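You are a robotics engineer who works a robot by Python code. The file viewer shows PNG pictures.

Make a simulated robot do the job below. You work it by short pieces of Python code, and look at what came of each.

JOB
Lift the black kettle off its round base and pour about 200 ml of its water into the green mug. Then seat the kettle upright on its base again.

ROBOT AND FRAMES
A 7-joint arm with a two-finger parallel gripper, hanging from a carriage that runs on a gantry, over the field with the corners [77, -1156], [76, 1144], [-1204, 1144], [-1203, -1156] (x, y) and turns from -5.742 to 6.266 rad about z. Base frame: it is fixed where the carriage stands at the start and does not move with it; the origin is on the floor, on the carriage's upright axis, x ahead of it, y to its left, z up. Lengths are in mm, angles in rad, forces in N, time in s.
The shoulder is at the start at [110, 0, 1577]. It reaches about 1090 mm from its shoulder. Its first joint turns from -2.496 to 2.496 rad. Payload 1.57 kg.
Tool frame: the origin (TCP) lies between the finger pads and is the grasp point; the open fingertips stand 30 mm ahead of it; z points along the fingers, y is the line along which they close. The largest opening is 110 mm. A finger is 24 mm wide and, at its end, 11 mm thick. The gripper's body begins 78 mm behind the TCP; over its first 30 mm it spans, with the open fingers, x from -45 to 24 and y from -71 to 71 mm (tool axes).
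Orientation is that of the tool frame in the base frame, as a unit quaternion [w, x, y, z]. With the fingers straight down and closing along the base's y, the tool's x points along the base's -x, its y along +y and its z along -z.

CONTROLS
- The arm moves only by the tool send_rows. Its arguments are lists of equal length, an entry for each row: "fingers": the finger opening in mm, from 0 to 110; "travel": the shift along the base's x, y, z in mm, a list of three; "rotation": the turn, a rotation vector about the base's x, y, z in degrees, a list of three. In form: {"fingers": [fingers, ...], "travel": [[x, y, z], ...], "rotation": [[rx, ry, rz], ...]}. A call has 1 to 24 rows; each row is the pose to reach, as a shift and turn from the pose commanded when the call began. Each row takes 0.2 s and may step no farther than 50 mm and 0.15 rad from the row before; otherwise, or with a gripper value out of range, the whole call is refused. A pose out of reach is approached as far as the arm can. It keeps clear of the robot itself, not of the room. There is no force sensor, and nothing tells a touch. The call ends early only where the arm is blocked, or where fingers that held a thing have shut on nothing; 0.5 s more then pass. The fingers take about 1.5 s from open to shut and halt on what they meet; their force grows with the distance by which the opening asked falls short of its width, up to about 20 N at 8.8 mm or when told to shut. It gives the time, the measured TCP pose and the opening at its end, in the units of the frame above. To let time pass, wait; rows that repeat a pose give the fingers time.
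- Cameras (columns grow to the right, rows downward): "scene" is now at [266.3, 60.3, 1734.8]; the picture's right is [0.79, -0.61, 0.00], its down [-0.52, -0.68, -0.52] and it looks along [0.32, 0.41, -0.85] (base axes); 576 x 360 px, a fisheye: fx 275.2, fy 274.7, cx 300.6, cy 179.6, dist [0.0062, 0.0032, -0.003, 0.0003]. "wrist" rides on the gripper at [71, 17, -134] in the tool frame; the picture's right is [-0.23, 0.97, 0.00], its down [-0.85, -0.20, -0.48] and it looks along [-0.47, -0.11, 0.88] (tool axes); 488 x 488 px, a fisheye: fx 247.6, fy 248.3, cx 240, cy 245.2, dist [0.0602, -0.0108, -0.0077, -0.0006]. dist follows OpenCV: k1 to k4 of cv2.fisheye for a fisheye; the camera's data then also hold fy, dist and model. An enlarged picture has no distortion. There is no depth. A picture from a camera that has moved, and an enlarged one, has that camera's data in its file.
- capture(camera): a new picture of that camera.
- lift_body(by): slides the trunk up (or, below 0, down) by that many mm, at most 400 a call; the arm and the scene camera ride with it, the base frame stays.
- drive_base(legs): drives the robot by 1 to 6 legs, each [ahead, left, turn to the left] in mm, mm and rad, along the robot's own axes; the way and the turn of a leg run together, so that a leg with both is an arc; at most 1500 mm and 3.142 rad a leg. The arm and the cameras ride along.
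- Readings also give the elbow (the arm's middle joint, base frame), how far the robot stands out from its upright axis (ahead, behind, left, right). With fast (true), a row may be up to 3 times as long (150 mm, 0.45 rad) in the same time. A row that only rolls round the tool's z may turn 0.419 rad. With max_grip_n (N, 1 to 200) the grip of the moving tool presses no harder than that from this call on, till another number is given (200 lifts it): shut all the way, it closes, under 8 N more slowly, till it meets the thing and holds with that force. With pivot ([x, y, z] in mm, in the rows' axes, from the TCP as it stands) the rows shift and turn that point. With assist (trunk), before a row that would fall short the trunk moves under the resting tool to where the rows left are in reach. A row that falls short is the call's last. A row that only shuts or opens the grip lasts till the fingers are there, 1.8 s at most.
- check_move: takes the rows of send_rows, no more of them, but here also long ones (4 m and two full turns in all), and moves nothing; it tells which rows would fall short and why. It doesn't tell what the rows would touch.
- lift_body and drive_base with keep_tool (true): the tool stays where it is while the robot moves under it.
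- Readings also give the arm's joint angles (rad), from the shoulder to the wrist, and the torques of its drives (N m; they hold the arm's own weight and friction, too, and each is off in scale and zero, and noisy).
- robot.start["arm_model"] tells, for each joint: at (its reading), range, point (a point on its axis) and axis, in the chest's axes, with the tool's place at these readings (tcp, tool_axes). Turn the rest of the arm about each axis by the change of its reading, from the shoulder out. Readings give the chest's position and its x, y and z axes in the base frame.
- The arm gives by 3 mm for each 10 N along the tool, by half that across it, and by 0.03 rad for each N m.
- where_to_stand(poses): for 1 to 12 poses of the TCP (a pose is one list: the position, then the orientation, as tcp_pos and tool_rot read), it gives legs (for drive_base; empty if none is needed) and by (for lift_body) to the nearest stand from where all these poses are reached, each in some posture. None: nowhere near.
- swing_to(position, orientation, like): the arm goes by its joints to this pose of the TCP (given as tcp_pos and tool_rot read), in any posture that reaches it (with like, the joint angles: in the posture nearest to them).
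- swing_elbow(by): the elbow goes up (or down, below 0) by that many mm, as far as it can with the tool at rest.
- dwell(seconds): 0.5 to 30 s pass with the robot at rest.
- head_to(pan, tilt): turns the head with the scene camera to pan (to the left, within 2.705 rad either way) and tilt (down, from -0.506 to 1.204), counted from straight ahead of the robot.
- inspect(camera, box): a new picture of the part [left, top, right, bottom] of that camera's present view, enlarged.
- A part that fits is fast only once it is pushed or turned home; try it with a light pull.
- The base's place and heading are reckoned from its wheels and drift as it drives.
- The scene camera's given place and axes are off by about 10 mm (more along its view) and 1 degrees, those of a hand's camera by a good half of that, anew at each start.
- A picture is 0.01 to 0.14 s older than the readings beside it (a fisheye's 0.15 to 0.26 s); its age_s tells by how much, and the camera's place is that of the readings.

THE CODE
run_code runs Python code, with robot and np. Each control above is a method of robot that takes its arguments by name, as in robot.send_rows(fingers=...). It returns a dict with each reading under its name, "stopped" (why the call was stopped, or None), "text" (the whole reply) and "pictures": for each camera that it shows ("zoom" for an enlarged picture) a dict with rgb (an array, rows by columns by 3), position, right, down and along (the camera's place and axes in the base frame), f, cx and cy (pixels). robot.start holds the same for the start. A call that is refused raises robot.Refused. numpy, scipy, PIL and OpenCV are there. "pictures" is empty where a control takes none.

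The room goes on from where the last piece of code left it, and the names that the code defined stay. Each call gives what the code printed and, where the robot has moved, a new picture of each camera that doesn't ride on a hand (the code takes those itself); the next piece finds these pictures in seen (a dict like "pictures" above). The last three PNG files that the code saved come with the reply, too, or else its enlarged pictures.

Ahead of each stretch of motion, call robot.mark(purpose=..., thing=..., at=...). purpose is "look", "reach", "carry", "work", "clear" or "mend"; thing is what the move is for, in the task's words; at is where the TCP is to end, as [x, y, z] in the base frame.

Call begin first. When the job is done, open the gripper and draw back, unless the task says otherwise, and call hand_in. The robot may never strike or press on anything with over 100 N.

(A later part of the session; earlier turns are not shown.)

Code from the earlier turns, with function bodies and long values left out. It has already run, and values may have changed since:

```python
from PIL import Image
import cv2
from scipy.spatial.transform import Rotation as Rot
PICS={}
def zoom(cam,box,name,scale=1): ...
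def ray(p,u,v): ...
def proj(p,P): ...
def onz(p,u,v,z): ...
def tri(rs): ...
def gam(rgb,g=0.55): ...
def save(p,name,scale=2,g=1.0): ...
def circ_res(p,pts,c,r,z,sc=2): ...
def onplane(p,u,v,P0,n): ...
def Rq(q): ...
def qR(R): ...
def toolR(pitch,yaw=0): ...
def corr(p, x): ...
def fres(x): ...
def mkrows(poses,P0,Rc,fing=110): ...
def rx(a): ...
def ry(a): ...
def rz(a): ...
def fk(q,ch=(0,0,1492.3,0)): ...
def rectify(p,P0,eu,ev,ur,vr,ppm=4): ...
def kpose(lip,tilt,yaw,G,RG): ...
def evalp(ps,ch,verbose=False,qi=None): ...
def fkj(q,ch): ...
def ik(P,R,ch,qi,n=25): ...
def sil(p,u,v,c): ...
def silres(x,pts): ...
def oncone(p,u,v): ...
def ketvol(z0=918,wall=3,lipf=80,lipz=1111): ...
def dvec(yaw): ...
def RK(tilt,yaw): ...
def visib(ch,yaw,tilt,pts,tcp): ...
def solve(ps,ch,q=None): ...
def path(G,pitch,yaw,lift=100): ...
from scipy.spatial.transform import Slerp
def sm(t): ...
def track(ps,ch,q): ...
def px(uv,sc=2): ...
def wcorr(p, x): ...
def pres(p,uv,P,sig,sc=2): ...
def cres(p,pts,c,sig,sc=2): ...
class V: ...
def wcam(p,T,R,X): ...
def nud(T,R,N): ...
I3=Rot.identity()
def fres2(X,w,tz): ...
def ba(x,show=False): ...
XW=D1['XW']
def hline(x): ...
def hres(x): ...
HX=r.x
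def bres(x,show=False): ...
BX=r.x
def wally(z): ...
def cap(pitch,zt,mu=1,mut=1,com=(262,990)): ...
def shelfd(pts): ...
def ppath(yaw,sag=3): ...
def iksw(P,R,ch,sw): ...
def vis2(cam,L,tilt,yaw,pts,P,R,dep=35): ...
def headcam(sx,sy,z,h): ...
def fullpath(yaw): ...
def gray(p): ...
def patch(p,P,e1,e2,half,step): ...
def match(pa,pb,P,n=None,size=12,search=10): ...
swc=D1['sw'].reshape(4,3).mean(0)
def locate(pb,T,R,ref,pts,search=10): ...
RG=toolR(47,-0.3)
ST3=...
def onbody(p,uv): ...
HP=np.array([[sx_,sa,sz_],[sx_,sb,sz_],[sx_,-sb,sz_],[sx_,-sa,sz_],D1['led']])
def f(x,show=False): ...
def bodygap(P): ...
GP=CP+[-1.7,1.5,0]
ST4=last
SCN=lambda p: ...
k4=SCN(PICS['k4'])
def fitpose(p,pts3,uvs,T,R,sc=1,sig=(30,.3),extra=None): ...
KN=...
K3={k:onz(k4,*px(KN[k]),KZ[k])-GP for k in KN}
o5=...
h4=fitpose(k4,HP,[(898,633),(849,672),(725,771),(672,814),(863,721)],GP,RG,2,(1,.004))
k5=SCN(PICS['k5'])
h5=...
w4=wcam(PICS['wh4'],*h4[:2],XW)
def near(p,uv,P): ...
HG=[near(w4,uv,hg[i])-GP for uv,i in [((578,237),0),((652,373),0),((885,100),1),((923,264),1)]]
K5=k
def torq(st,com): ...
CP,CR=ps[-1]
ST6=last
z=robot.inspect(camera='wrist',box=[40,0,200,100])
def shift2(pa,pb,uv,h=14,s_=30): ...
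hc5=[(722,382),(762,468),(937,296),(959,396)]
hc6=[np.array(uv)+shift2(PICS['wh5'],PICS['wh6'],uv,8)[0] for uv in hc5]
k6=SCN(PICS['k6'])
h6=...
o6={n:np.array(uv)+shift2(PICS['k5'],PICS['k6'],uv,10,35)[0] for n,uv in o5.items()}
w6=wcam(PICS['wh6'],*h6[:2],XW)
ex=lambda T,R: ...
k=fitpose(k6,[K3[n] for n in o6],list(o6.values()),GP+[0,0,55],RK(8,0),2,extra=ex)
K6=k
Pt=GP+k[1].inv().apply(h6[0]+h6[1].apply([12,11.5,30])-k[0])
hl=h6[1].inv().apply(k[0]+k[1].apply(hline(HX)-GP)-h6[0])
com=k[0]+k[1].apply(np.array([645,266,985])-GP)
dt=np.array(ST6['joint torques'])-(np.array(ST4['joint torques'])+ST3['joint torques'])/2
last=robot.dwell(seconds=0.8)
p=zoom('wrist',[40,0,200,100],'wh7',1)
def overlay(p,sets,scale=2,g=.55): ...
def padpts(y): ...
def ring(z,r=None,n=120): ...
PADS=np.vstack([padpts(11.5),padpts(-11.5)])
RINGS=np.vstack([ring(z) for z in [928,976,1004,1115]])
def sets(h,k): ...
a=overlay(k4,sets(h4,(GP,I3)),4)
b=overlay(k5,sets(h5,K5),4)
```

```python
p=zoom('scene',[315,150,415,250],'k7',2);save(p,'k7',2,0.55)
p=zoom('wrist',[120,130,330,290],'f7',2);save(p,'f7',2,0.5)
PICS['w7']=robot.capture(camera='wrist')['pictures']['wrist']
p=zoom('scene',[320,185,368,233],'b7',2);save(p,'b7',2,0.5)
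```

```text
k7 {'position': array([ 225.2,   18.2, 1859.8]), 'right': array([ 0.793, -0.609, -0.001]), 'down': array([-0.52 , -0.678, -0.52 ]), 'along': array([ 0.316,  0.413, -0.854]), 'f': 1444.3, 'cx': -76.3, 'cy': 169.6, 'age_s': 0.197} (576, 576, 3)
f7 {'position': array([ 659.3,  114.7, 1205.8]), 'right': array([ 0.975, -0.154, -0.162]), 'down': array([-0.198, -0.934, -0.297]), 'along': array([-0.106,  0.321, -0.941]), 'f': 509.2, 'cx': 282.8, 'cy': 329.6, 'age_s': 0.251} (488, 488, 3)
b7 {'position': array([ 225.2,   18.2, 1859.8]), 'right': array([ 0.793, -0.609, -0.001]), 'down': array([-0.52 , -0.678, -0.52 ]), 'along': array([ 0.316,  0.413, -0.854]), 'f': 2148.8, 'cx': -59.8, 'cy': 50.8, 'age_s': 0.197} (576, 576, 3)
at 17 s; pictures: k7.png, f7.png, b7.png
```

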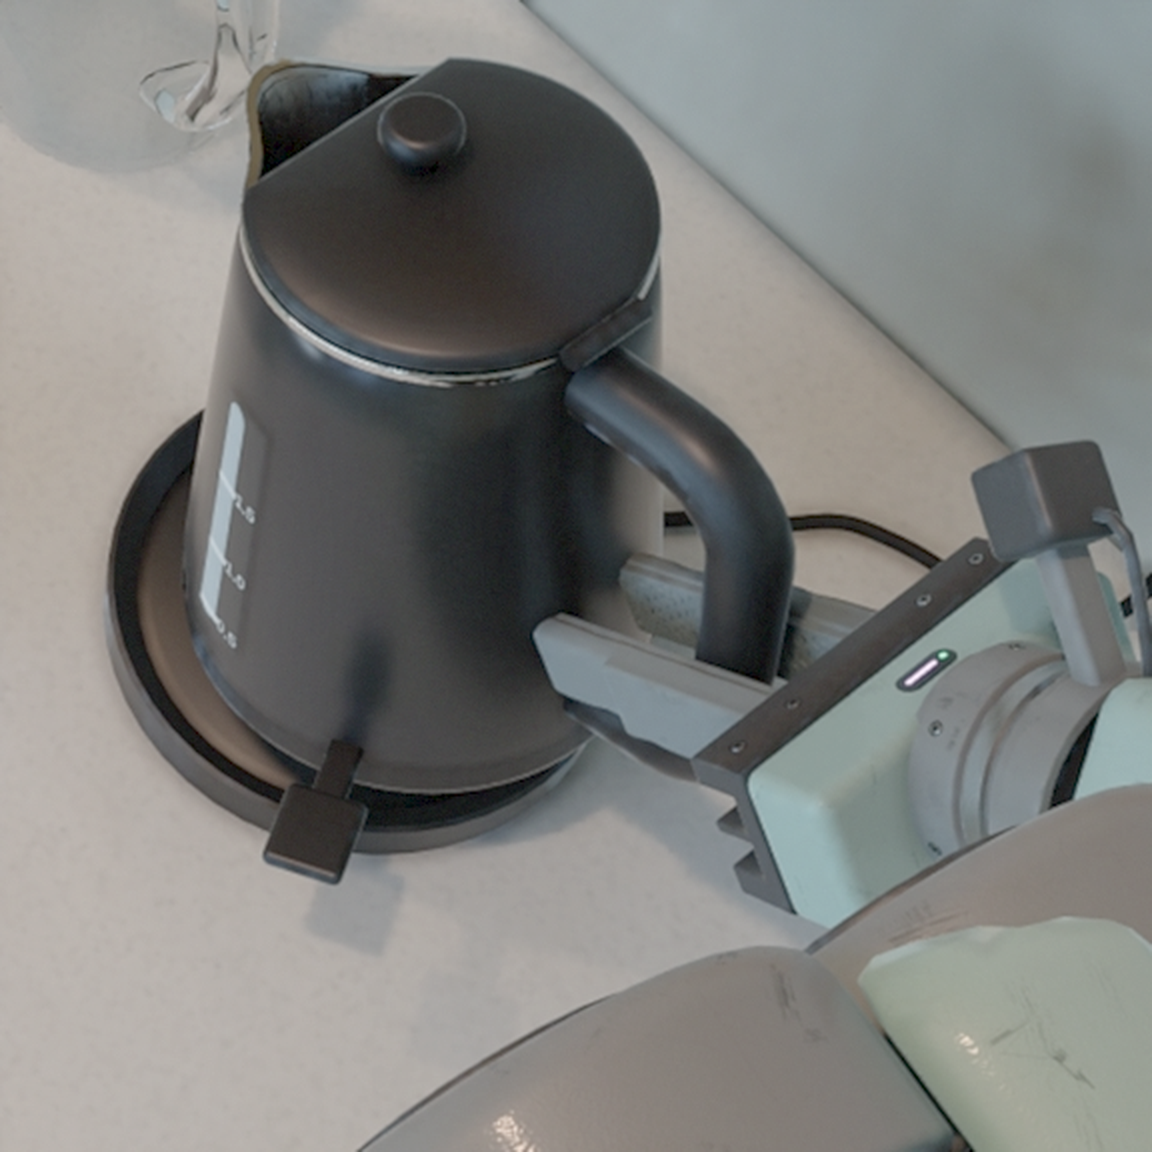

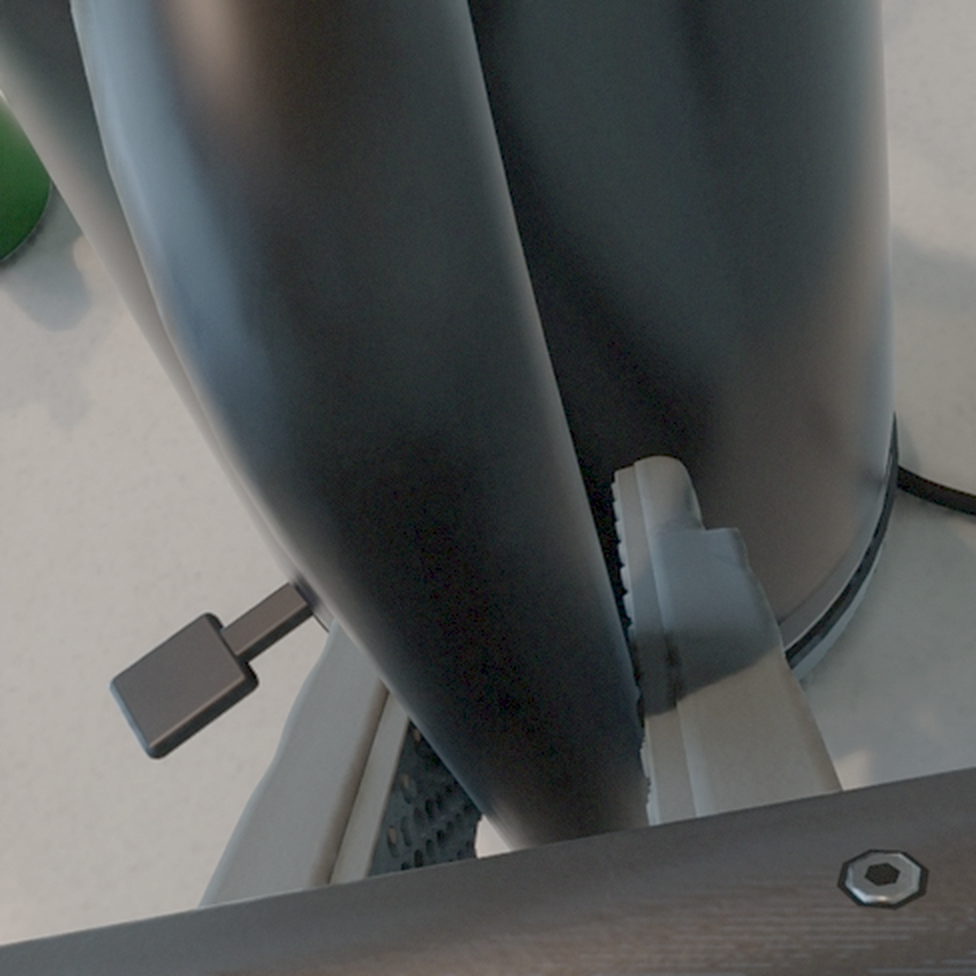

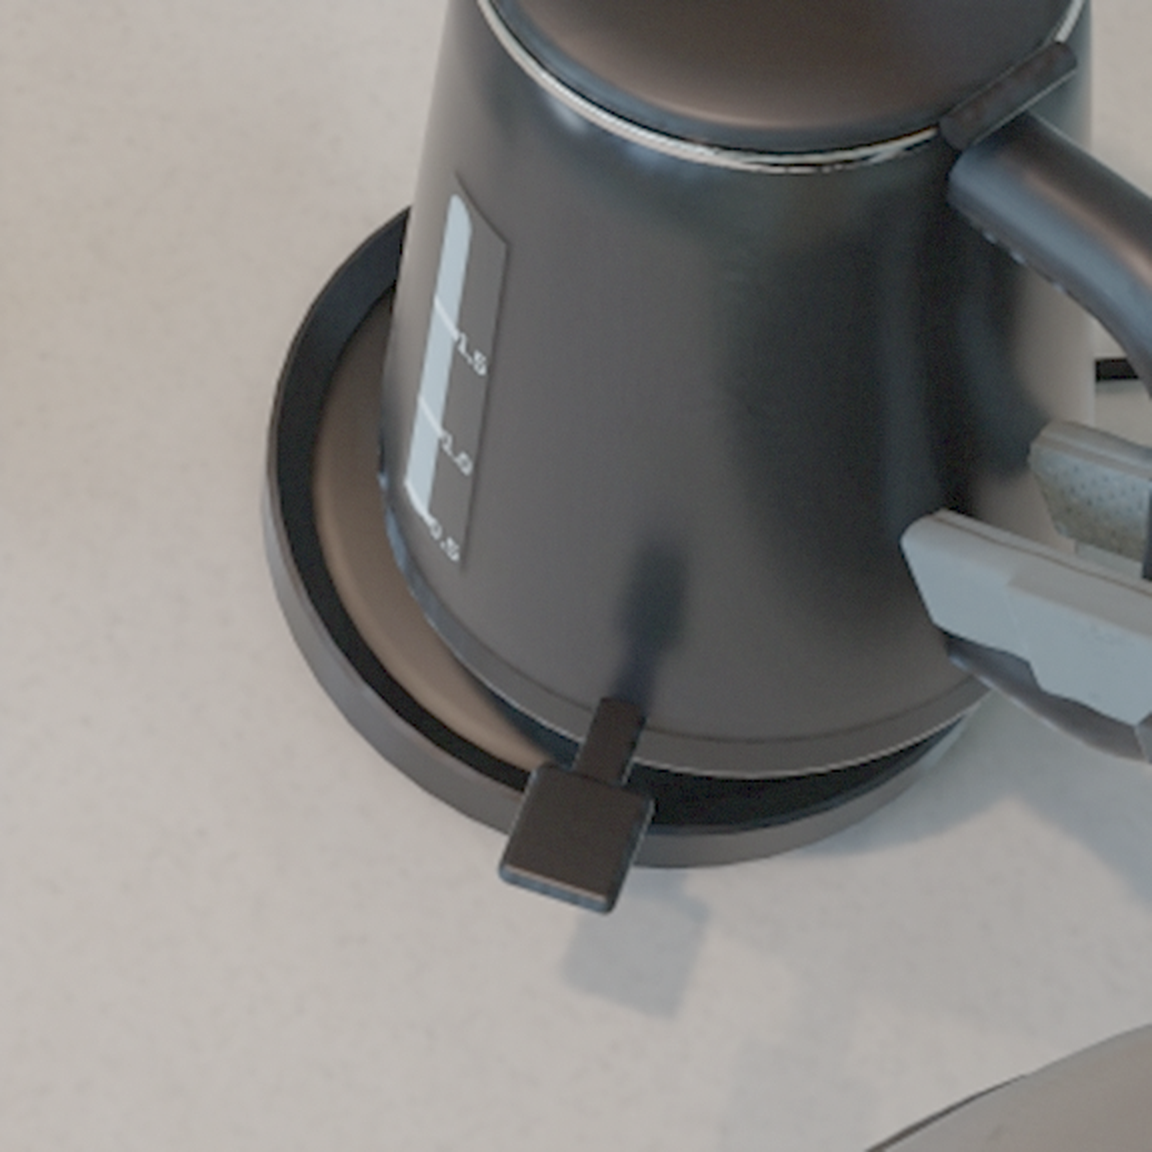

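```python
for n,uv in dict(knob=(421,130),spout=(270,75),hinge=(605,335),gauge=(225,540),sw=(315,832),tip=(548,630),led=(927,665),cam=(1040,490),screw=(738,744),jug=(200,95),cable=(850,525),base=(150,480)).items():print(n,shift2(PICS['k6'],PICS['k7'],uv,22,8))
for n,uv in dict(skirt=(385,805),rack=(215,835),mug=(665,735),knob=(810,70),far=(740,165)).items():print('wh',n,shift2(PICS['wh6'],PICS['wh7'],uv,24,10))
for n,uv in dict(stain=(160,490),sw=(305,505),cable=(870,520),hinge=(300,25),screw=(628,592),fin=(525,420)).items():print('w',n,shift2(PICS['w6'],PICS['w7'],uv,24,6))
k7=SCN(PICS['k7']);b7=SCN(PICS['b7']);ST7=last
h7=fitpose(k7,HP,[(976,558),(924,600),(793,705),(738,748),(943,655)],np.array(last['tcp_pos']),Rq(last['tool_rot']),2,(1.5,.004));print('hand7',h7[0],np.degrees((h7[1]*RG.inv()).as_rotvec()))
f7=wcam(PICS['f7'],*h7[:2],XW);w7=wcam(PICS['wh7'],*h7[:2],XW)
print('switch',[tri([ray(b7,*px(a)),ray(f7,*px(b))]) for a,b in [((577,832),(181,680))]],swc)
hc7=[np.array(uv)+shift2(PICS['wh6'],PICS['wh7'],uv,8)[0] for uv in hc6]
print('hinge',tri([ray(k7,*px((609,335))),ray(w7,*px(np.mean(hc7,0)))]),tri([ray(k4,*px((608.5,450))),ray(w4,*px((759.5,243.5)))]))
```

```text
knob (array([0., 2.]), 0.98)
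spout (array([0.5, 2. ]), 0.99)
hinge (array([-1. ,  1.5]), 0.97)
gauge (array([1., 1.]), 0.99)
sw (array([0.5, 0.5]), 0.99)
tip (array([0., 0.]), 1.0)
led (array([0.5, 4.5]), 0.99)
cam (array([2.5, 7. ]), 0.99)
screw (array([0.5, 3.5]), 0.99)
jug (array([0., 0.]), 1.0)
cable (array([0.5, 0. ]), 1.0)
base (array([ 1.5, -2. ]), 1.0)
wh skirt (array([6.5, 6.5]), 0.99)
wh rack (array([8., 6.]), 0.99)
wh mug (array([4., 6.]), 0.99)
wh knob (array([ 8.5, 20. ]), 0.99)
wh far (array([11., 20.]), 0.92)
w stain (array([0., 4.]), 0.99)
w sw (array([1., 2.]), 0.99)
w cable (array([3. , 3.5]), 1.0)
w hinge (array([4. , 1.5]), 0.98)
w screw (array([0., 0.]), 0.99)
w fin (array([0., 0.]), 0.99)
hand7 [ 644.21   163.762 1064.516] [ 3.901 -0.196  0.324]
switch [(array([550.055, 197.553, 994.389]), [0.4811489596532868, 0.48114895965321053])] [550.548 213.2   950.659]
hinge (array([ 644.537,  219.212, 1166.116]), [0.4485495368657915, 0.4485495368660483]) (array([ 645.748,  206.043, 1122.531]), [0.17631160891110698, 0.17631160891125625])
at 17 s; pictures: none, as the robot has not moved
```

```python
o7={n:np.array(uv)+shift2(PICS['k6'],PICS['k7'],uv,10,5)[0] for n,uv in o6.items() if n not in('sw1','sw2','g1')}
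ex=lambda T,R:np.concatenate([pres(w7,uv,T+R.apply(P),.4) for P,uv in zip(HG,hc7)]+[pres(f7,(181,680),T+R.apply(swc-GP),.4)])
K7=fitpose(k7,[K3[n] for n in o7],list(o7.values()),*K6[:2],2,extra=ex);print(K7[0],np.degrees(K7[1].as_rotvec()),K7[2])
BOT=np.array([645.3,266.3,925.])
def hand_for(Kn,Kt,H):  # hand pose that takes the kettle from pose Kn to pose Kt
    D=Kt[1]*Kn[1].inv();return Kt[0]+D.apply(H[0]-Kn[0]),D*H[1]
def kat(pt,where,R):return np.array(where)-R.apply(pt-GP),R
b0=K7[0]+K7[1].apply(BOT-GP);print('bottom centre',b0)
piv=np.array([645,155,1022.]);Kend=kat(piv,piv+[0,0.3,-0.5],RK(-1.0,0));b1=Kend[0]+Kend[1].apply(BOT-GP)
sl=Slerp([0,1],Rot.concatenate([K7[1],Kend[1]]));n=10;ps=[]
for i in range(1,n+1):
    t=i/n;a=sm(t/.62);b=b0+(b1-b0)*[a,a,sm(t)]
    ps.append(hand_for(K7,kat(BOT,b,sl(a)),(CP,CR)));print(np.round(b,1),np.round(ps[-1][0],1))
rows=mkrows(ps,CP,CR,0);c=robot.check_move(**rows);print(c['text'])
if 'every row' in c['text']:
    robot.mark(purpose='mend',thing='black kettle',at=list(map(float,ps[-1][0])))
    last=robot.send_rows(**rows);CP,CR=ps[-1];print(last['text']);ST8=last
    p=zoom('scene',[315,150,415,250],'k8',2);p=zoom('wrist',[120,130,330,290],'f8',2);p=zoom('wrist',[40,0,200,100],'wh8',1)
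    save(PICS['k8'],'k8',2,0.55);save(PICS['f8'],'f8',2,0.5)
    print([shift2(PICS['wh7'],p,uv,8) for uv in hc7])
    for n_,uv in dict(knob=(445,230),spout=(285,145),hinge=(608,450),gauge=(200,570),sw=(265,848),jug=(200,95),base=(150,470)).items():print(n_,shift2(PICS['k4'],PICS['k8'],uv,22,12))
```

```text
[ 644.086  158.734 1058.617] [-9.52  -0.198  0.125] 2.8645854102104096
bottom centre [644.648 246.14  961.085]
[644.7 247.7 960.1] [ 644.9  164.2 1062.7]
[644.8 251.6 957.5] [ 645.   164.8 1057.3]
[645.  256.7 953.6] [ 645.2  165.8 1049.7]
[645.1 261.9 948.9] [ 645.4  166.9 1041. ]
[645.2 266.1 943.8] [ 645.6  168.  1032.5]
[645.3 268.2 938.6] [ 645.6  168.5 1025.6]
[645.3 268.3 933.9] [ 645.6  168.6 1020.8]
[645.3 268.3 930.1] [ 645.6  168.6 1017. ]
[645.3 268.3 927.4] [ 645.6  168.6 1014.3]
[645.3 268.3 926.5] [ 645.6  168.6 1013.4]
would fall short: row 6, 7, 8, 9, 10 (row 6: the arm can't take that pose from this posture; short by 4.0 mm and 0.017 rad; the last pose is in reach with the trunk moved by -50.0 mm; with assist the robot looks for a place from which the rows are in reach)
at 17 s; pictures: scene
```

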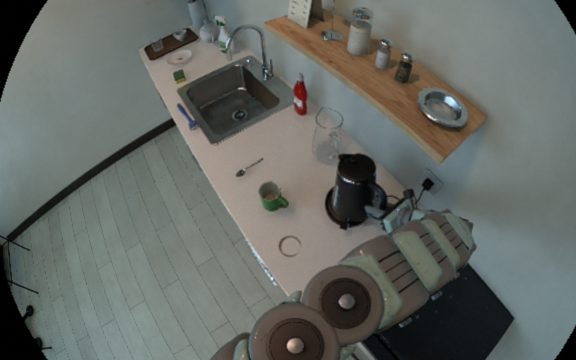

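```python
FE=np.array([645.3,344.5,925.]);GC=np.array([644.8,143.5,1029.])
at=lambda Kp,pt:Kp[0]+Kp[1].apply(pt-GP)
c0=at(K7,GC);f0=at(K7,FE);f1=FE+[0,0,0];print(c0,f0)
cs_=[c0+(f1-f0)*[a,a,b] for a,b in [(.12,.04),(.42,.18),(.75,.42),(.95,.7),(1,1)]]
cs_+=[at(kat(FE,f1,RK(t,0)),GC) for t in [7.2,4.9,2.8,1.1,0.1]]
ps=[(CP+c-c0,CR) for c in cs_];print(np.round([p[0] for p in ps],1))
rows=mkrows(ps,CP,CR,0);c=robot.check_move(**rows);print(c['text'])
if 'every row' in c['text']:
    robot.mark(purpose='mend',thing='black kettle',at=list(map(float,ps[-1][0])))
    last=robot.send_rows(**rows);CP,CR=ps[-1];print(last['text']);ST8=last
    p=zoom('scene',[315,150,415,250],'k8',2);p=zoom('wrist',[120,130,330,290],'f8',2);p=zoom('wrist',[40,0,200,100],'wh8',1)
    save(PICS['k8'],'k8',2,0.55);save(PICS['f8'],'f8',2,0.5);save(p,'wh8',2,0.6)
    for n_,uv in dict(knob=(445,230),spout=(285,145),hinge=(608,450),gauge=(200,570),sw=(265,848),jug=(200,95),base=(150,470)).items():print(n_,shift2(PICS['k4'],PICS['k8'],uv,22,12))
```

```text
[ 644.003  142.23  1083.96 ] [644.501 323.263 948.151]
[[ 644.9  166.5 1063.8]
 [ 645.2  172.9 1060.6]
 [ 645.4  179.9 1055. ]
 [ 645.6  184.1 1048.5]
 [ 645.6  185.2 1041.6]
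 [ 645.6  179.9 1034.1]
 [ 645.6  174.9 1026.6]
 [ 645.6  170.6 1019.5]
 [ 645.6  167.3 1013.6]
 [ 645.6  165.4 1010.1]]
every row is in reach
time_s: 19.8
tcp_pos: [645.8, 165.2, 1010.2]
tool_rot: [-0.288, 0.647, 0.644, 0.289]
gripper_width: 23.2
joint angles: [-0.286, 0.4, 0.197, -0.082, 1.052, -0.422, 0.944]
joint torques: [-0.08, 23.21, 2.24, 6.52, 1.29, -0.95, -0.05]
elbow: [484.5, -36.3, 1346.0]
joints allow a turn about the tool's z of: [2.094, -4.363]
trunk travel left (down, up): [-550.0, 45.0]
robot x, y, heading: [-39.7, -43.9, -0.003]
stands out: [751.0, 140.0, 238.0, 100.0]
chest position: [-39.9, -42.4, 1612.4]
chest axes: [[1.0, 0.0, -0.0002], [0.0, 1.0, -0.0001], [0.0002, 0.0001, 1.0]]
head pan, tilt: [0.916, 1.023]
k8 {'position': array([ 225.5,   18.3, 1855.3]), 'right': array([ 0.793, -0.609, -0.   ]), 'down': array([-0.52 , -0.677, -0.52 ]), 'along': array([ 0.317,  0.413, -0.854]), 'f': 1444.3, 'cx': -76.3, 'cy': 169.6, 'age_s': 0.18} (576, 576, 3)
f8 {'position': array([ 660.9,  113.6, 1153.4]), 'right': array([ 0.974, -0.154, -0.169]), 'down': array([-0.202, -0.926, -0.318]), 'along': array([-0.107,  0.344, -0.933]), 'f': 509.2, 'cx': 282.8, 'cy': 329.6, 'age_s': 0.234} (488, 488, 3)
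wh8 {'position': array([ 660.9,  113.6, 1153.4]), 'right': array([ 0.974, -0.154, -0.169]), 'down': array([-0.202, -0.926, -0.318]), 'along': array([-0.107,  0.344, -0.933]), 'f': 248.4, 'cx': 532.5, 'cy': 532.5, 'age_s': 0.234} (488, 488, 3)
knob (array([  0., -15.]), 0.97)
spout (array([ -0.5, -14. ]), 0.99)
hinge (array([  0. , -13.5]), 0.98)
gauge (array([ -1.5, -12.5]), 1.0)
sw (array([ -2., -11.]), 0.98)
jug (array([ 1.5, -8.5]), 0.99)
base (array([-3.5, -2.5]), 0.97)
at 20 s; pictures: scene, k8.png, f8.png, wh8.png
```

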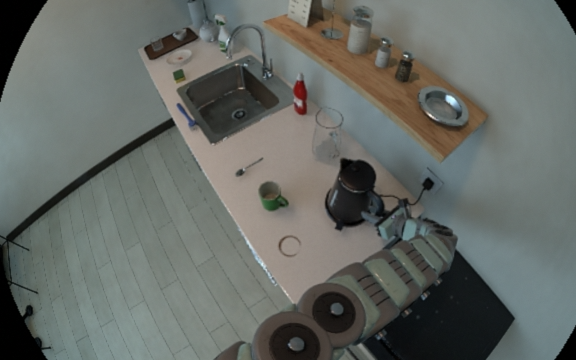

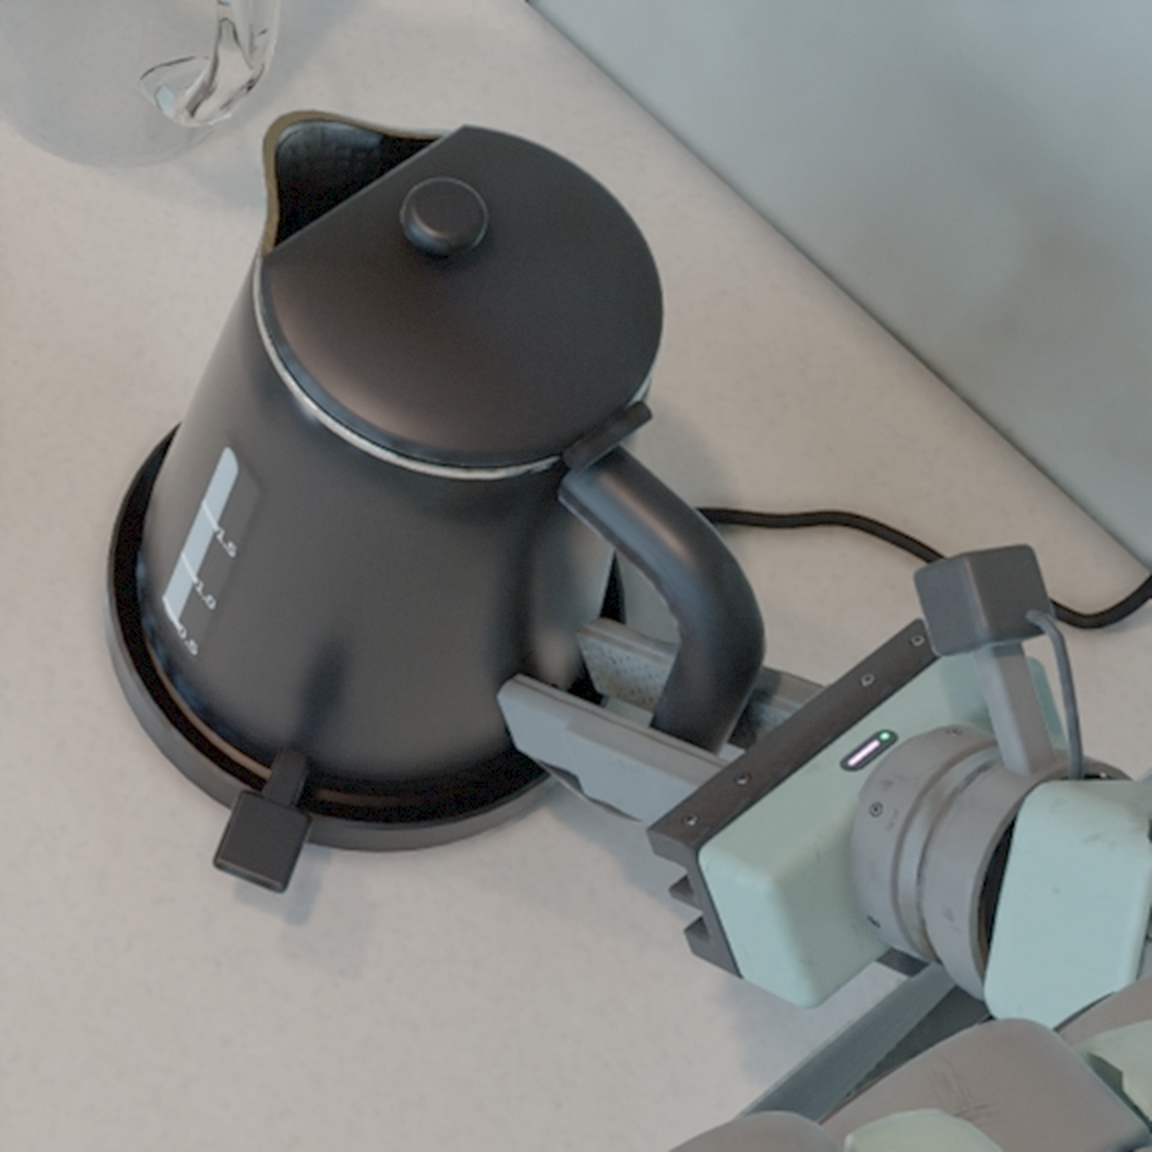

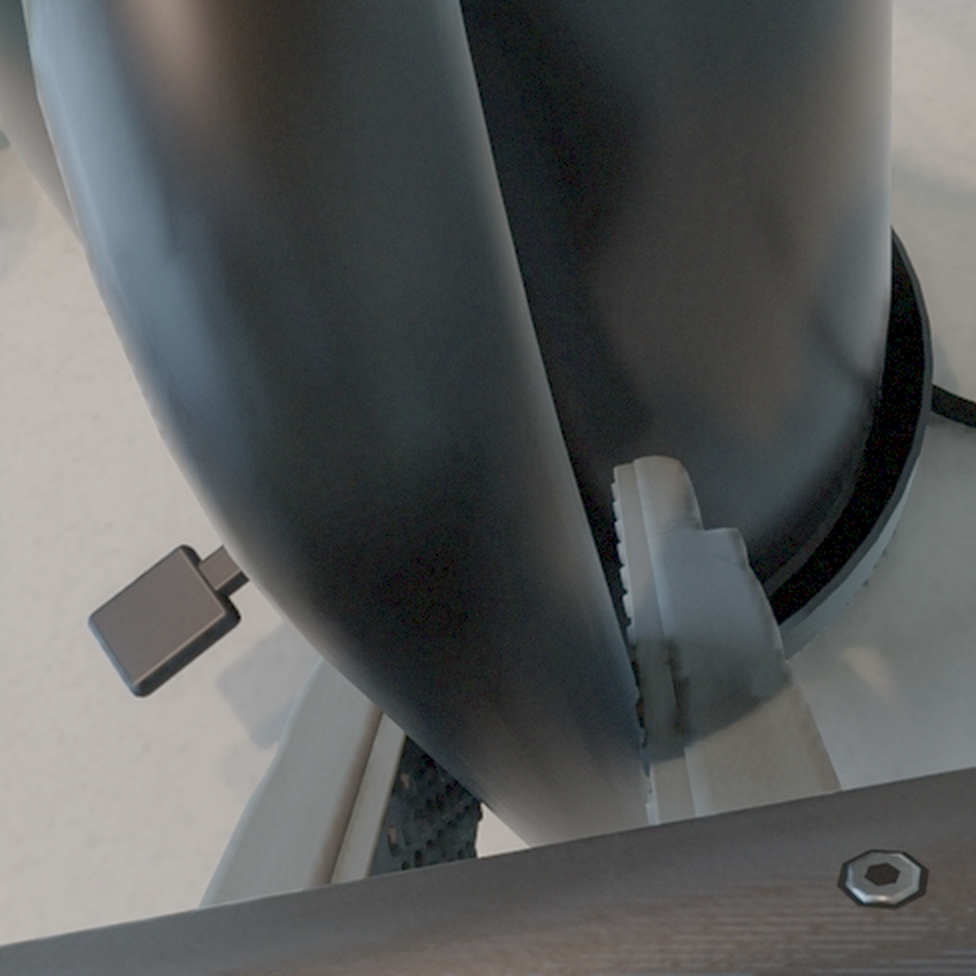

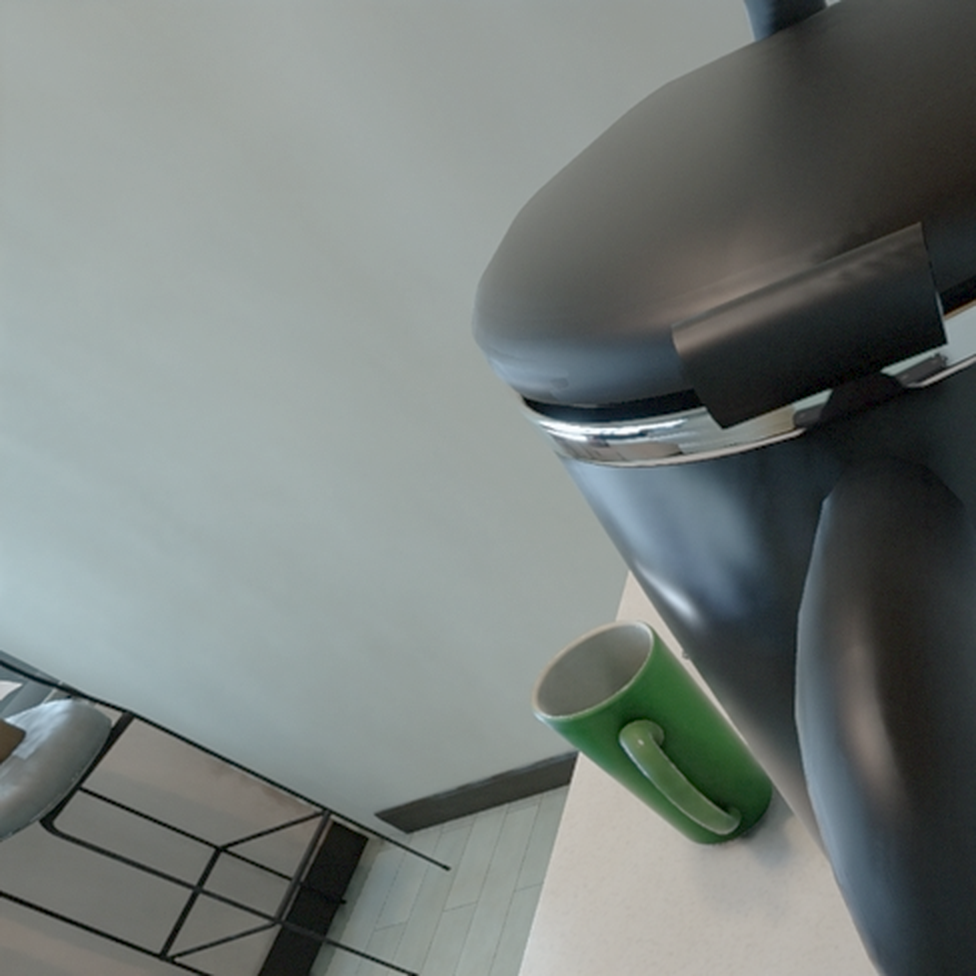

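```python
def kettle_pose(k,wh,f,hpx,hinge,sw,kpx,st,guess):
    ks=SCN(PICS[k]);h=fitpose(ks,HP,hpx,np.array(st['tcp_pos']),Rq(st['tool_rot']),2,(1.5,.004))
    w=wcam(PICS[wh],*h[:2],XW);ff=wcam(PICS[f],*h[:2],XW)
    ex=lambda T,R:np.concatenate([pres(w,uv,T+R.apply(P),.4) for P,uv in zip(HG,hinge)]+([pres(ff,sw,T+R.apply(swc-GP),.4)] if sw else []))
    kk=fitpose(ks,[K3[n] for n in kpx],list(kpx.values()),*guess,2,extra=ex)
    print('hand',h[0],np.degrees((h[1]*RG.inv()).as_rotvec()),'\nkettle',kk[0]-GP,np.degrees(kk[1].as_rotvec()),round(kk[2],1),'bottom',at(kk,BOT)-BOT)
    print('tip on kettle',GP+kk[1].inv().apply(h[0]+h[1].apply([12,0,30])-kk[0]),'in hand',np.degrees(((h[1]*RG.inv()).inv()*kk[1]).as_rotvec()))
    return h[:2],kk[:2]
o8={n:np.array(uv)+shift2(PICS['k4'],PICS['k8'],uv,10,12)[0] for n,uv in KN.items()}
H8,K8=kettle_pose('k8','wh8','f8',[(918,639),(867,680),(742,779),(690,820),(886,736)],[(672,329),(724,428),(920,223),(946,343)],(162,616),o8,ST8,(GP,I3))
RG2=toolR(48,-0.3);tipT=np.array([644.8,198.3,993.]);G2=tipT-RG2.apply([12,0,30]);print(G2)
hl=RG2.inv().apply(hline(HX)-G2);print('body clearance',np.hypot(np.maximum(hl[:,0]-24,0),np.maximum(hl[:,2]+78,0)).min()-10)
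sl=Slerp([0,1],Rot.concatenate([CR,RG2]))
ps=[(CP,CR)]+[(CP+(G2-CP)*a,sl(a)) for a in [.25,.65,.9,1]]
robot.mark(purpose='mend',thing='black kettle',at=list(map(float,G2)))
last=robot.send_rows(**mkrows(ps,CP,CR,30));CP,CR=ps[-1];print(last['text']);ST9=last
p=zoom('scene',[315,150,415,250],'k9',2);p=zoom('wrist',[120,130,330,290],'f9',2);p=zoom('wrist',[235,185,285,235],'t9',2);p=zoom('wrist',[40,0,200,100],'wh9',1)
save(PICS['k9'],'k9',2,0.55);save(p,'wh9',2,0.6)
Image.fromarray(np.hstack([gam(PICS['f9']['rgb'],.5),gam(PICS['t9']['rgb'],.55)])).resize((1952,976),Image.LANCZOS).save('f9.png')
for n_,uv in dict(knob=(445,215),spout=(285,131),hinge=(608,437),gauge=(200,558),sw=(263,837),jug=(200,87),base=(150,470),cable=(750,517)).items():print(n_,shift2(PICS['k8'],PICS['k9'],uv,22,12))
```

```text
hand [ 645.361  165.722 1010.617] [ 5.154 -0.067  0.018] 
kettle [-0.069  1.676 -0.347] [-0.142  0.076 -0.269] 3.9 bottom [ 0.302  1.471 -0.6  ]
tip on kettle [645.455 194.419 999.965] in hand [-5.295  0.131 -0.29 ]
[ 644.648  169.309 1007.265]
body clearance 1.1269734356857892
time_s: 22.2
tcp_pos: [643.6, 168.7, 1006.4]
tool_rot: [-0.254, 0.661, 0.659, 0.253]
gripper_width: 30.1
joint angles: [-0.333, 0.436, 0.206, -0.126, 0.958, -0.379, 0.941]
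joint torques: [1.03, 20.36, 2.96, 1.04, 0.73, -0.47, -0.32]
elbow: [499.3, -18.2, 1370.9]
joints allow a turn about the tool's z of: [2.094, -4.363]
trunk travel left (down, up): [-550.0, 45.0]
robot x, y, heading: [-39.6, -43.9, -0.003]
stands out: [751.0, 140.0, 240.0, 100.0]
chest position: [-39.7, -42.3, 1612.4]
chest axes: [[1.0, 0.0, 0.0], [0.0, 1.0, 0.0], [0.0, 0.0, 1.0]]
head pan, tilt: [0.916, 1.023]
k9 {'position': array([ 225.6,   18.3, 1855.4]), 'right': array([ 0.793, -0.609,  0.   ]), 'down': array([-0.52 , -0.677, -0.52 ]), 'along': array([ 0.317,  0.413, -0.854]), 'f': 1444.3, 'cx': -76.3, 'cy': 169.6, 'age_s': 0.176} (576, 576, 3)
f9 {'position': array([ 661.2,  131.6, 1152.1]), 'right': array([ 0.973, -0.174, -0.154]), 'down': array([-0.205, -0.954, -0.217]), 'along': array([-0.109,  0.243, -0.964]), 'f': 509.2, 'cx': 282.8, 'cy': 329.6, 'age_s': 0.23} (488, 488, 3)
t9 {'position': array([ 661.2,  131.6, 1152.1]), 'right': array([ 0.973, -0.174, -0.154]), 'down': array([-0.205, -0.954, -0.217]), 'along': array([-0.109,  0.243, -0.964]), 'f': 1820.4, 'cx': 92.8, 'cy': 507.6, 'age_s': 0.23} (488, 488, 3)
wh9 {'position': array([ 661.2,  131.6, 1152.1]), 'right': array([ 0.973, -0.174, -0.154]), 'down': array([-0.205, -0.954, -0.217]), 'along': array([-0.109,  0.243, -0.964]), 'f': 248.4, 'cx': 532.5, 'cy': 532.5, 'age_s': 0.23} (488, 488, 3)
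knob (array([-1.,  0.]), 0.96)
spout (array([-1.,  0.]), 1.0)
hinge (array([-1.,  0.]), 0.99)
gauge (array([-1.,  0.]), 1.0)
sw (array([-1.,  0.]), 0.99)
jug (array([-0.5,  0. ]), 0.99)
base (array([-1.5,  1.5]), 1.0)
cable (array([-1.,  0.]), 1.0)
at 22 s; pictures: scene, k9.png, wh9.png, f9.png
```

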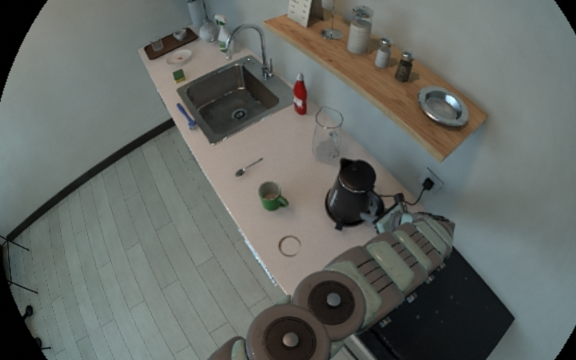

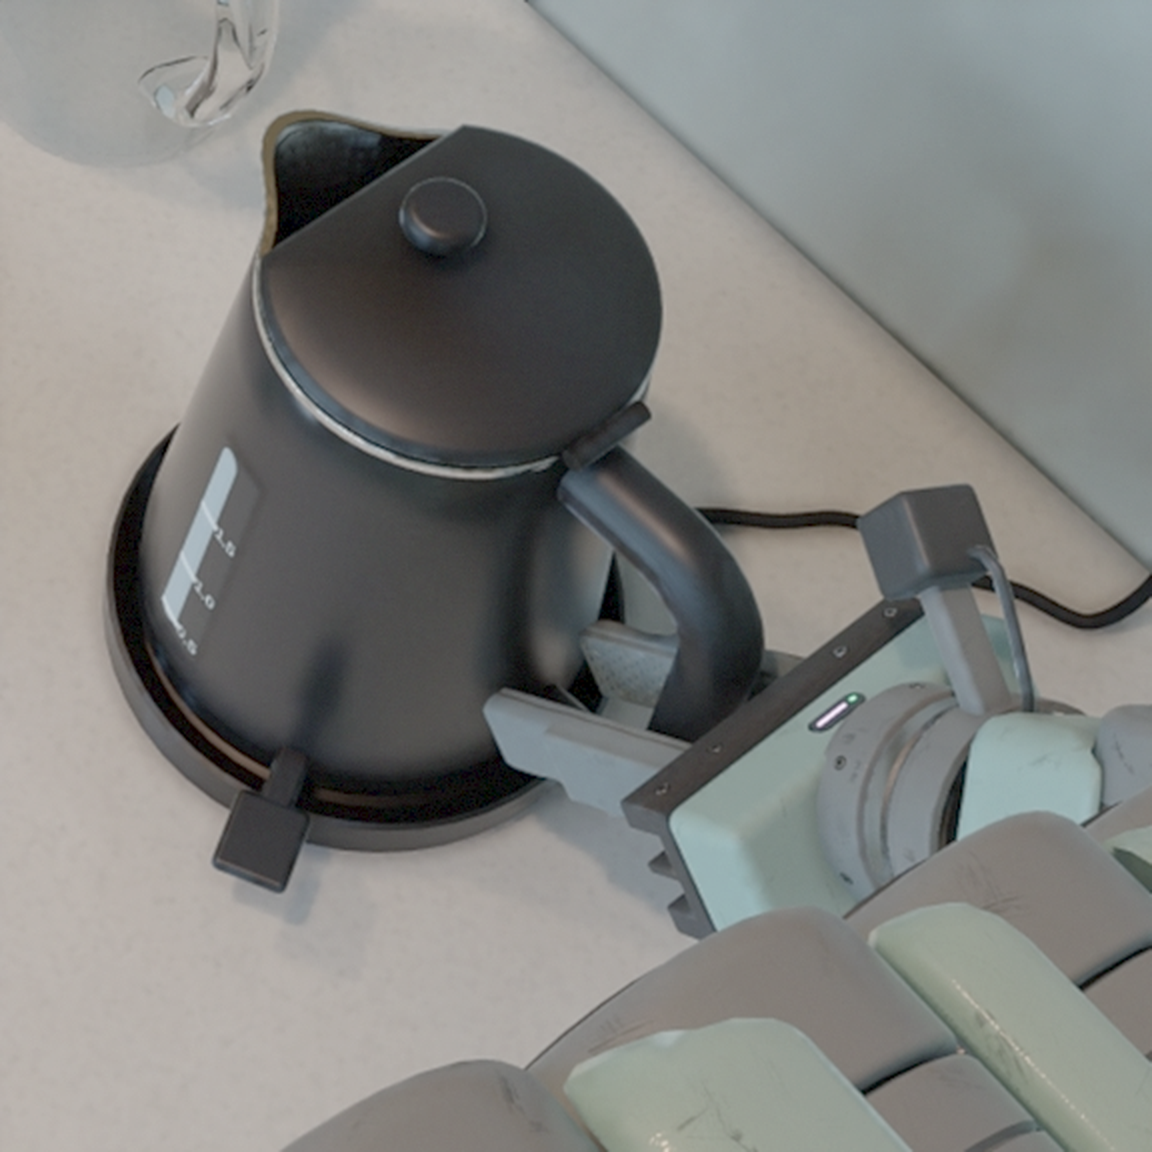

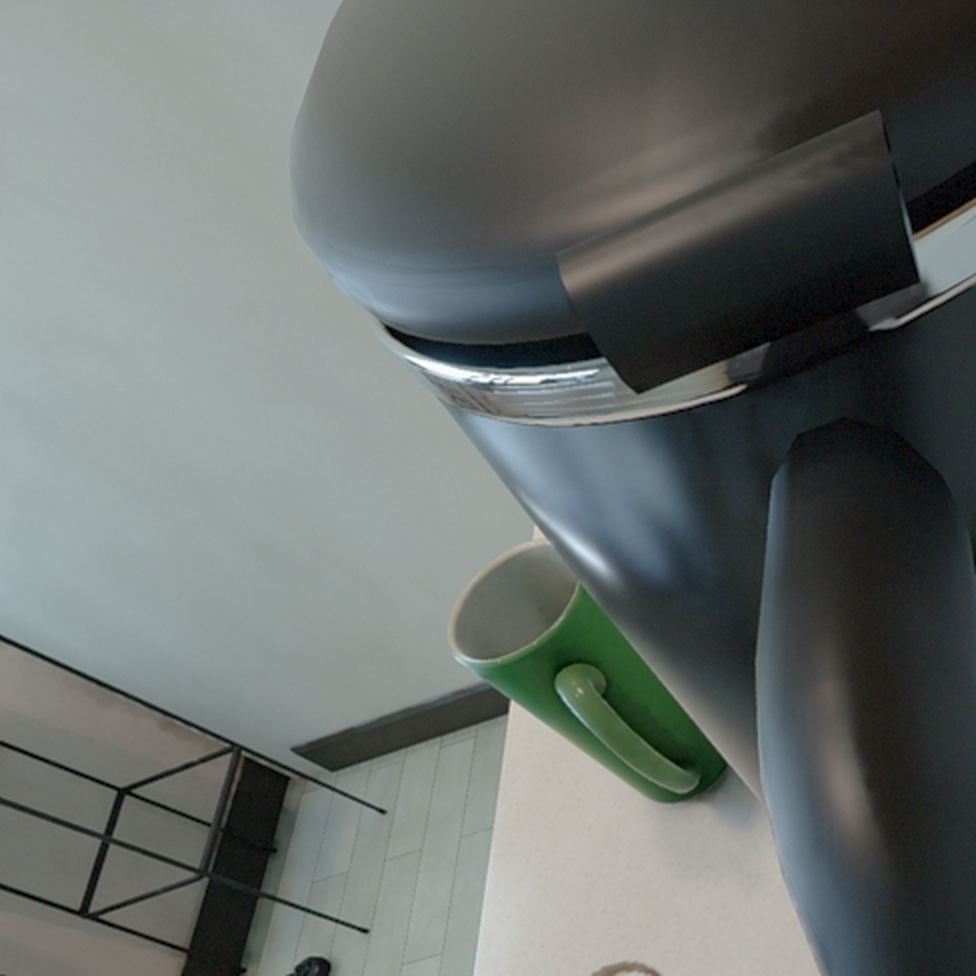

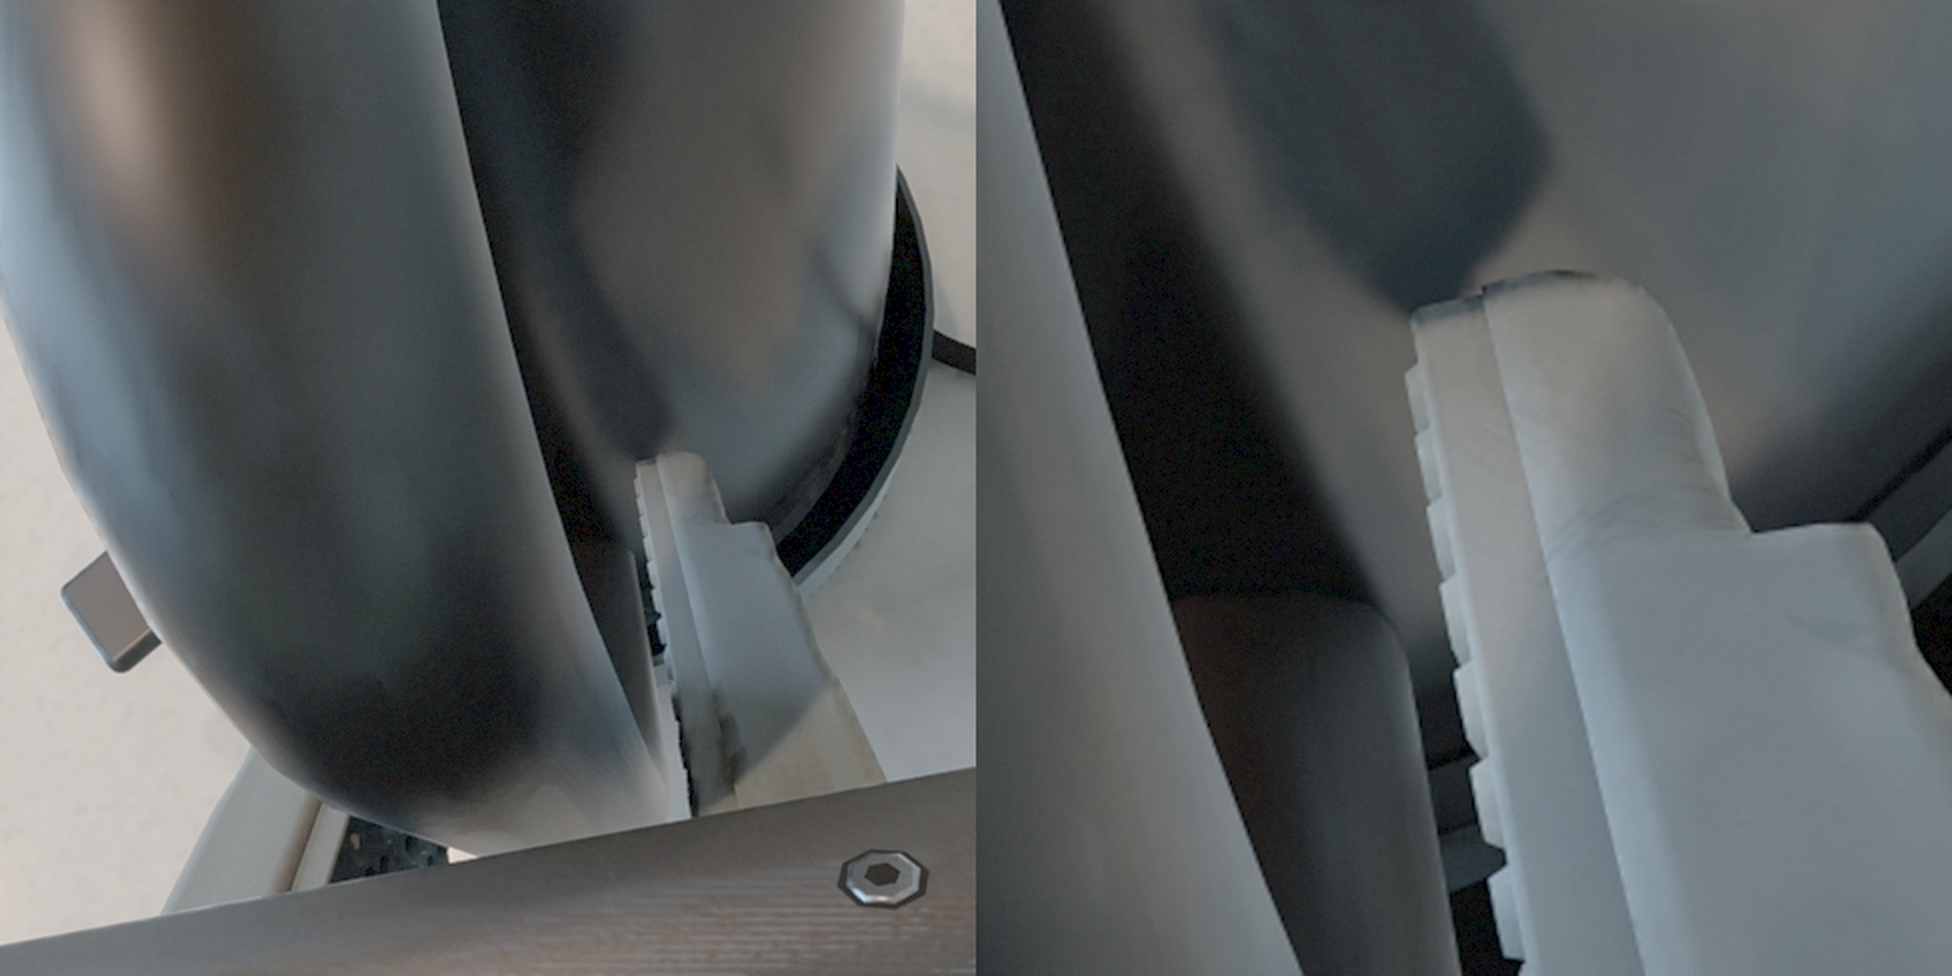

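```python
o9={n:uv+[-1,0] for n,uv in o8.items()}
H9,K9=kettle_pose('k9','wh9','f9',[(890,611),(839,652),(714,749),(662,790),(852,698)],[(556,256),(638,393),(879,110),(919,281)],None,o9,ST9,K8)
hl=H9[1].inv().apply(at(K9,hline(HX))-H9[0]);off=hl[(abs(hl[:,0])<12)&(hl[:,2]<0)].mean(0);print(off)
G2=CP+[float(np.clip(off[1],-1.5,1.5)),2.4,0]
robot.mark(purpose='mend',thing='black kettle',at=list(map(float,G2)))
last=robot.send_rows(**mkrows([(G2,CR),(G2,CR)],CP,CR,[30,0]));CP=G2.copy();print(last['text']);ST10=last
def shots(n,sbox=[315,150,415,250]):
    for nm,cam,box in [('k','scene',sbox),('f','wrist',[120,130,330,290]),('t','wrist',[235,185,285,235]),('wh','wrist',[40,0,200,100])]:
        PICS[nm+str(n)]=robot.inspect(camera=cam,box=box)['pictures']['zoom']
    save(PICS['k%d'%n],'k%d'%n,2,0.55);save(PICS['wh%d'%n],'wh%d'%n,2,0.6)
    Image.fromarray(np.hstack([gam(PICS['f%d'%n]['rgb'],.5),gam(PICS['t%d'%n]['rgb'],.55)])).resize((1952,976),Image.LANCZOS).save('f%d.png'%n)
shots(10)
for n_,uv in dict(knob=(445,215),spout=(285,131),hinge=(608,437),gauge=(200,558),sw=(263,837),jug=(200,87),base=(150,470),cable=(750,517),led=(838,712)).items():print(n_,shift2(PICS['k9'],PICS['k10'],uv,22,12))
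```

```text
hand [ 644.727  168.326 1007.437] [-0.989  0.123  0.096] 
kettle [-0.695  1.636  0.457] [-0.086 -0.054 -0.447] 1.7 bottom [0.179 1.506 0.304]
tip on kettle [645.236 195.709 992.768] in hand [ 0.903 -0.173 -0.543]
[  0.389  -0.858 -34.345]
time_s: 23.3
tcp_pos: [644.1, 170.5, 1006.7]
tool_rot: [-0.253, 0.662, 0.658, 0.253]
gripper_width: 22.8
joint angles: [-0.335, 0.436, 0.204, -0.127, 0.96, -0.375, 0.941]
joint torques: [0.07, 19.2, 1.38, 0.04, 0.93, -1.76, -0.26]
elbow: [499.4, -10.3, 1371.9]
joints allow a turn about the tool's z of: [2.094, -4.363]
trunk travel left (down, up): [-550.0, 45.0]
robot x, y, heading: [-39.6, -43.9, -0.003]
stands out: [751.0, 140.0, 242.0, 100.0]
chest position: [-39.7, -42.4, 1612.4]
chest axes: [[1.0, -0.0001, 0.0001], [0.0001, 1.0, -0.0002], [-0.0001, 0.0002, 1.0]]
head pan, tilt: [0.916, 1.023]
knob (array([-1.,  0.]), 0.97)
spout (array([-0.5, -0.5]), 1.0)
hinge (array([-1.,  0.]), 0.99)
gauge (array([-1. , -0.5]), 1.0)
sw (array([-1.5,  0. ]), 0.99)
jug (array([-0.5,  0. ]), 0.99)
base (array([-1.,  0.]), 1.0)
cable (array([-1.5,  0. ]), 1.0)
led (array([-8. , -5.5]), 0.99)
at 23 s; pictures: scene, k10.png, wh10.png, f10.png
```

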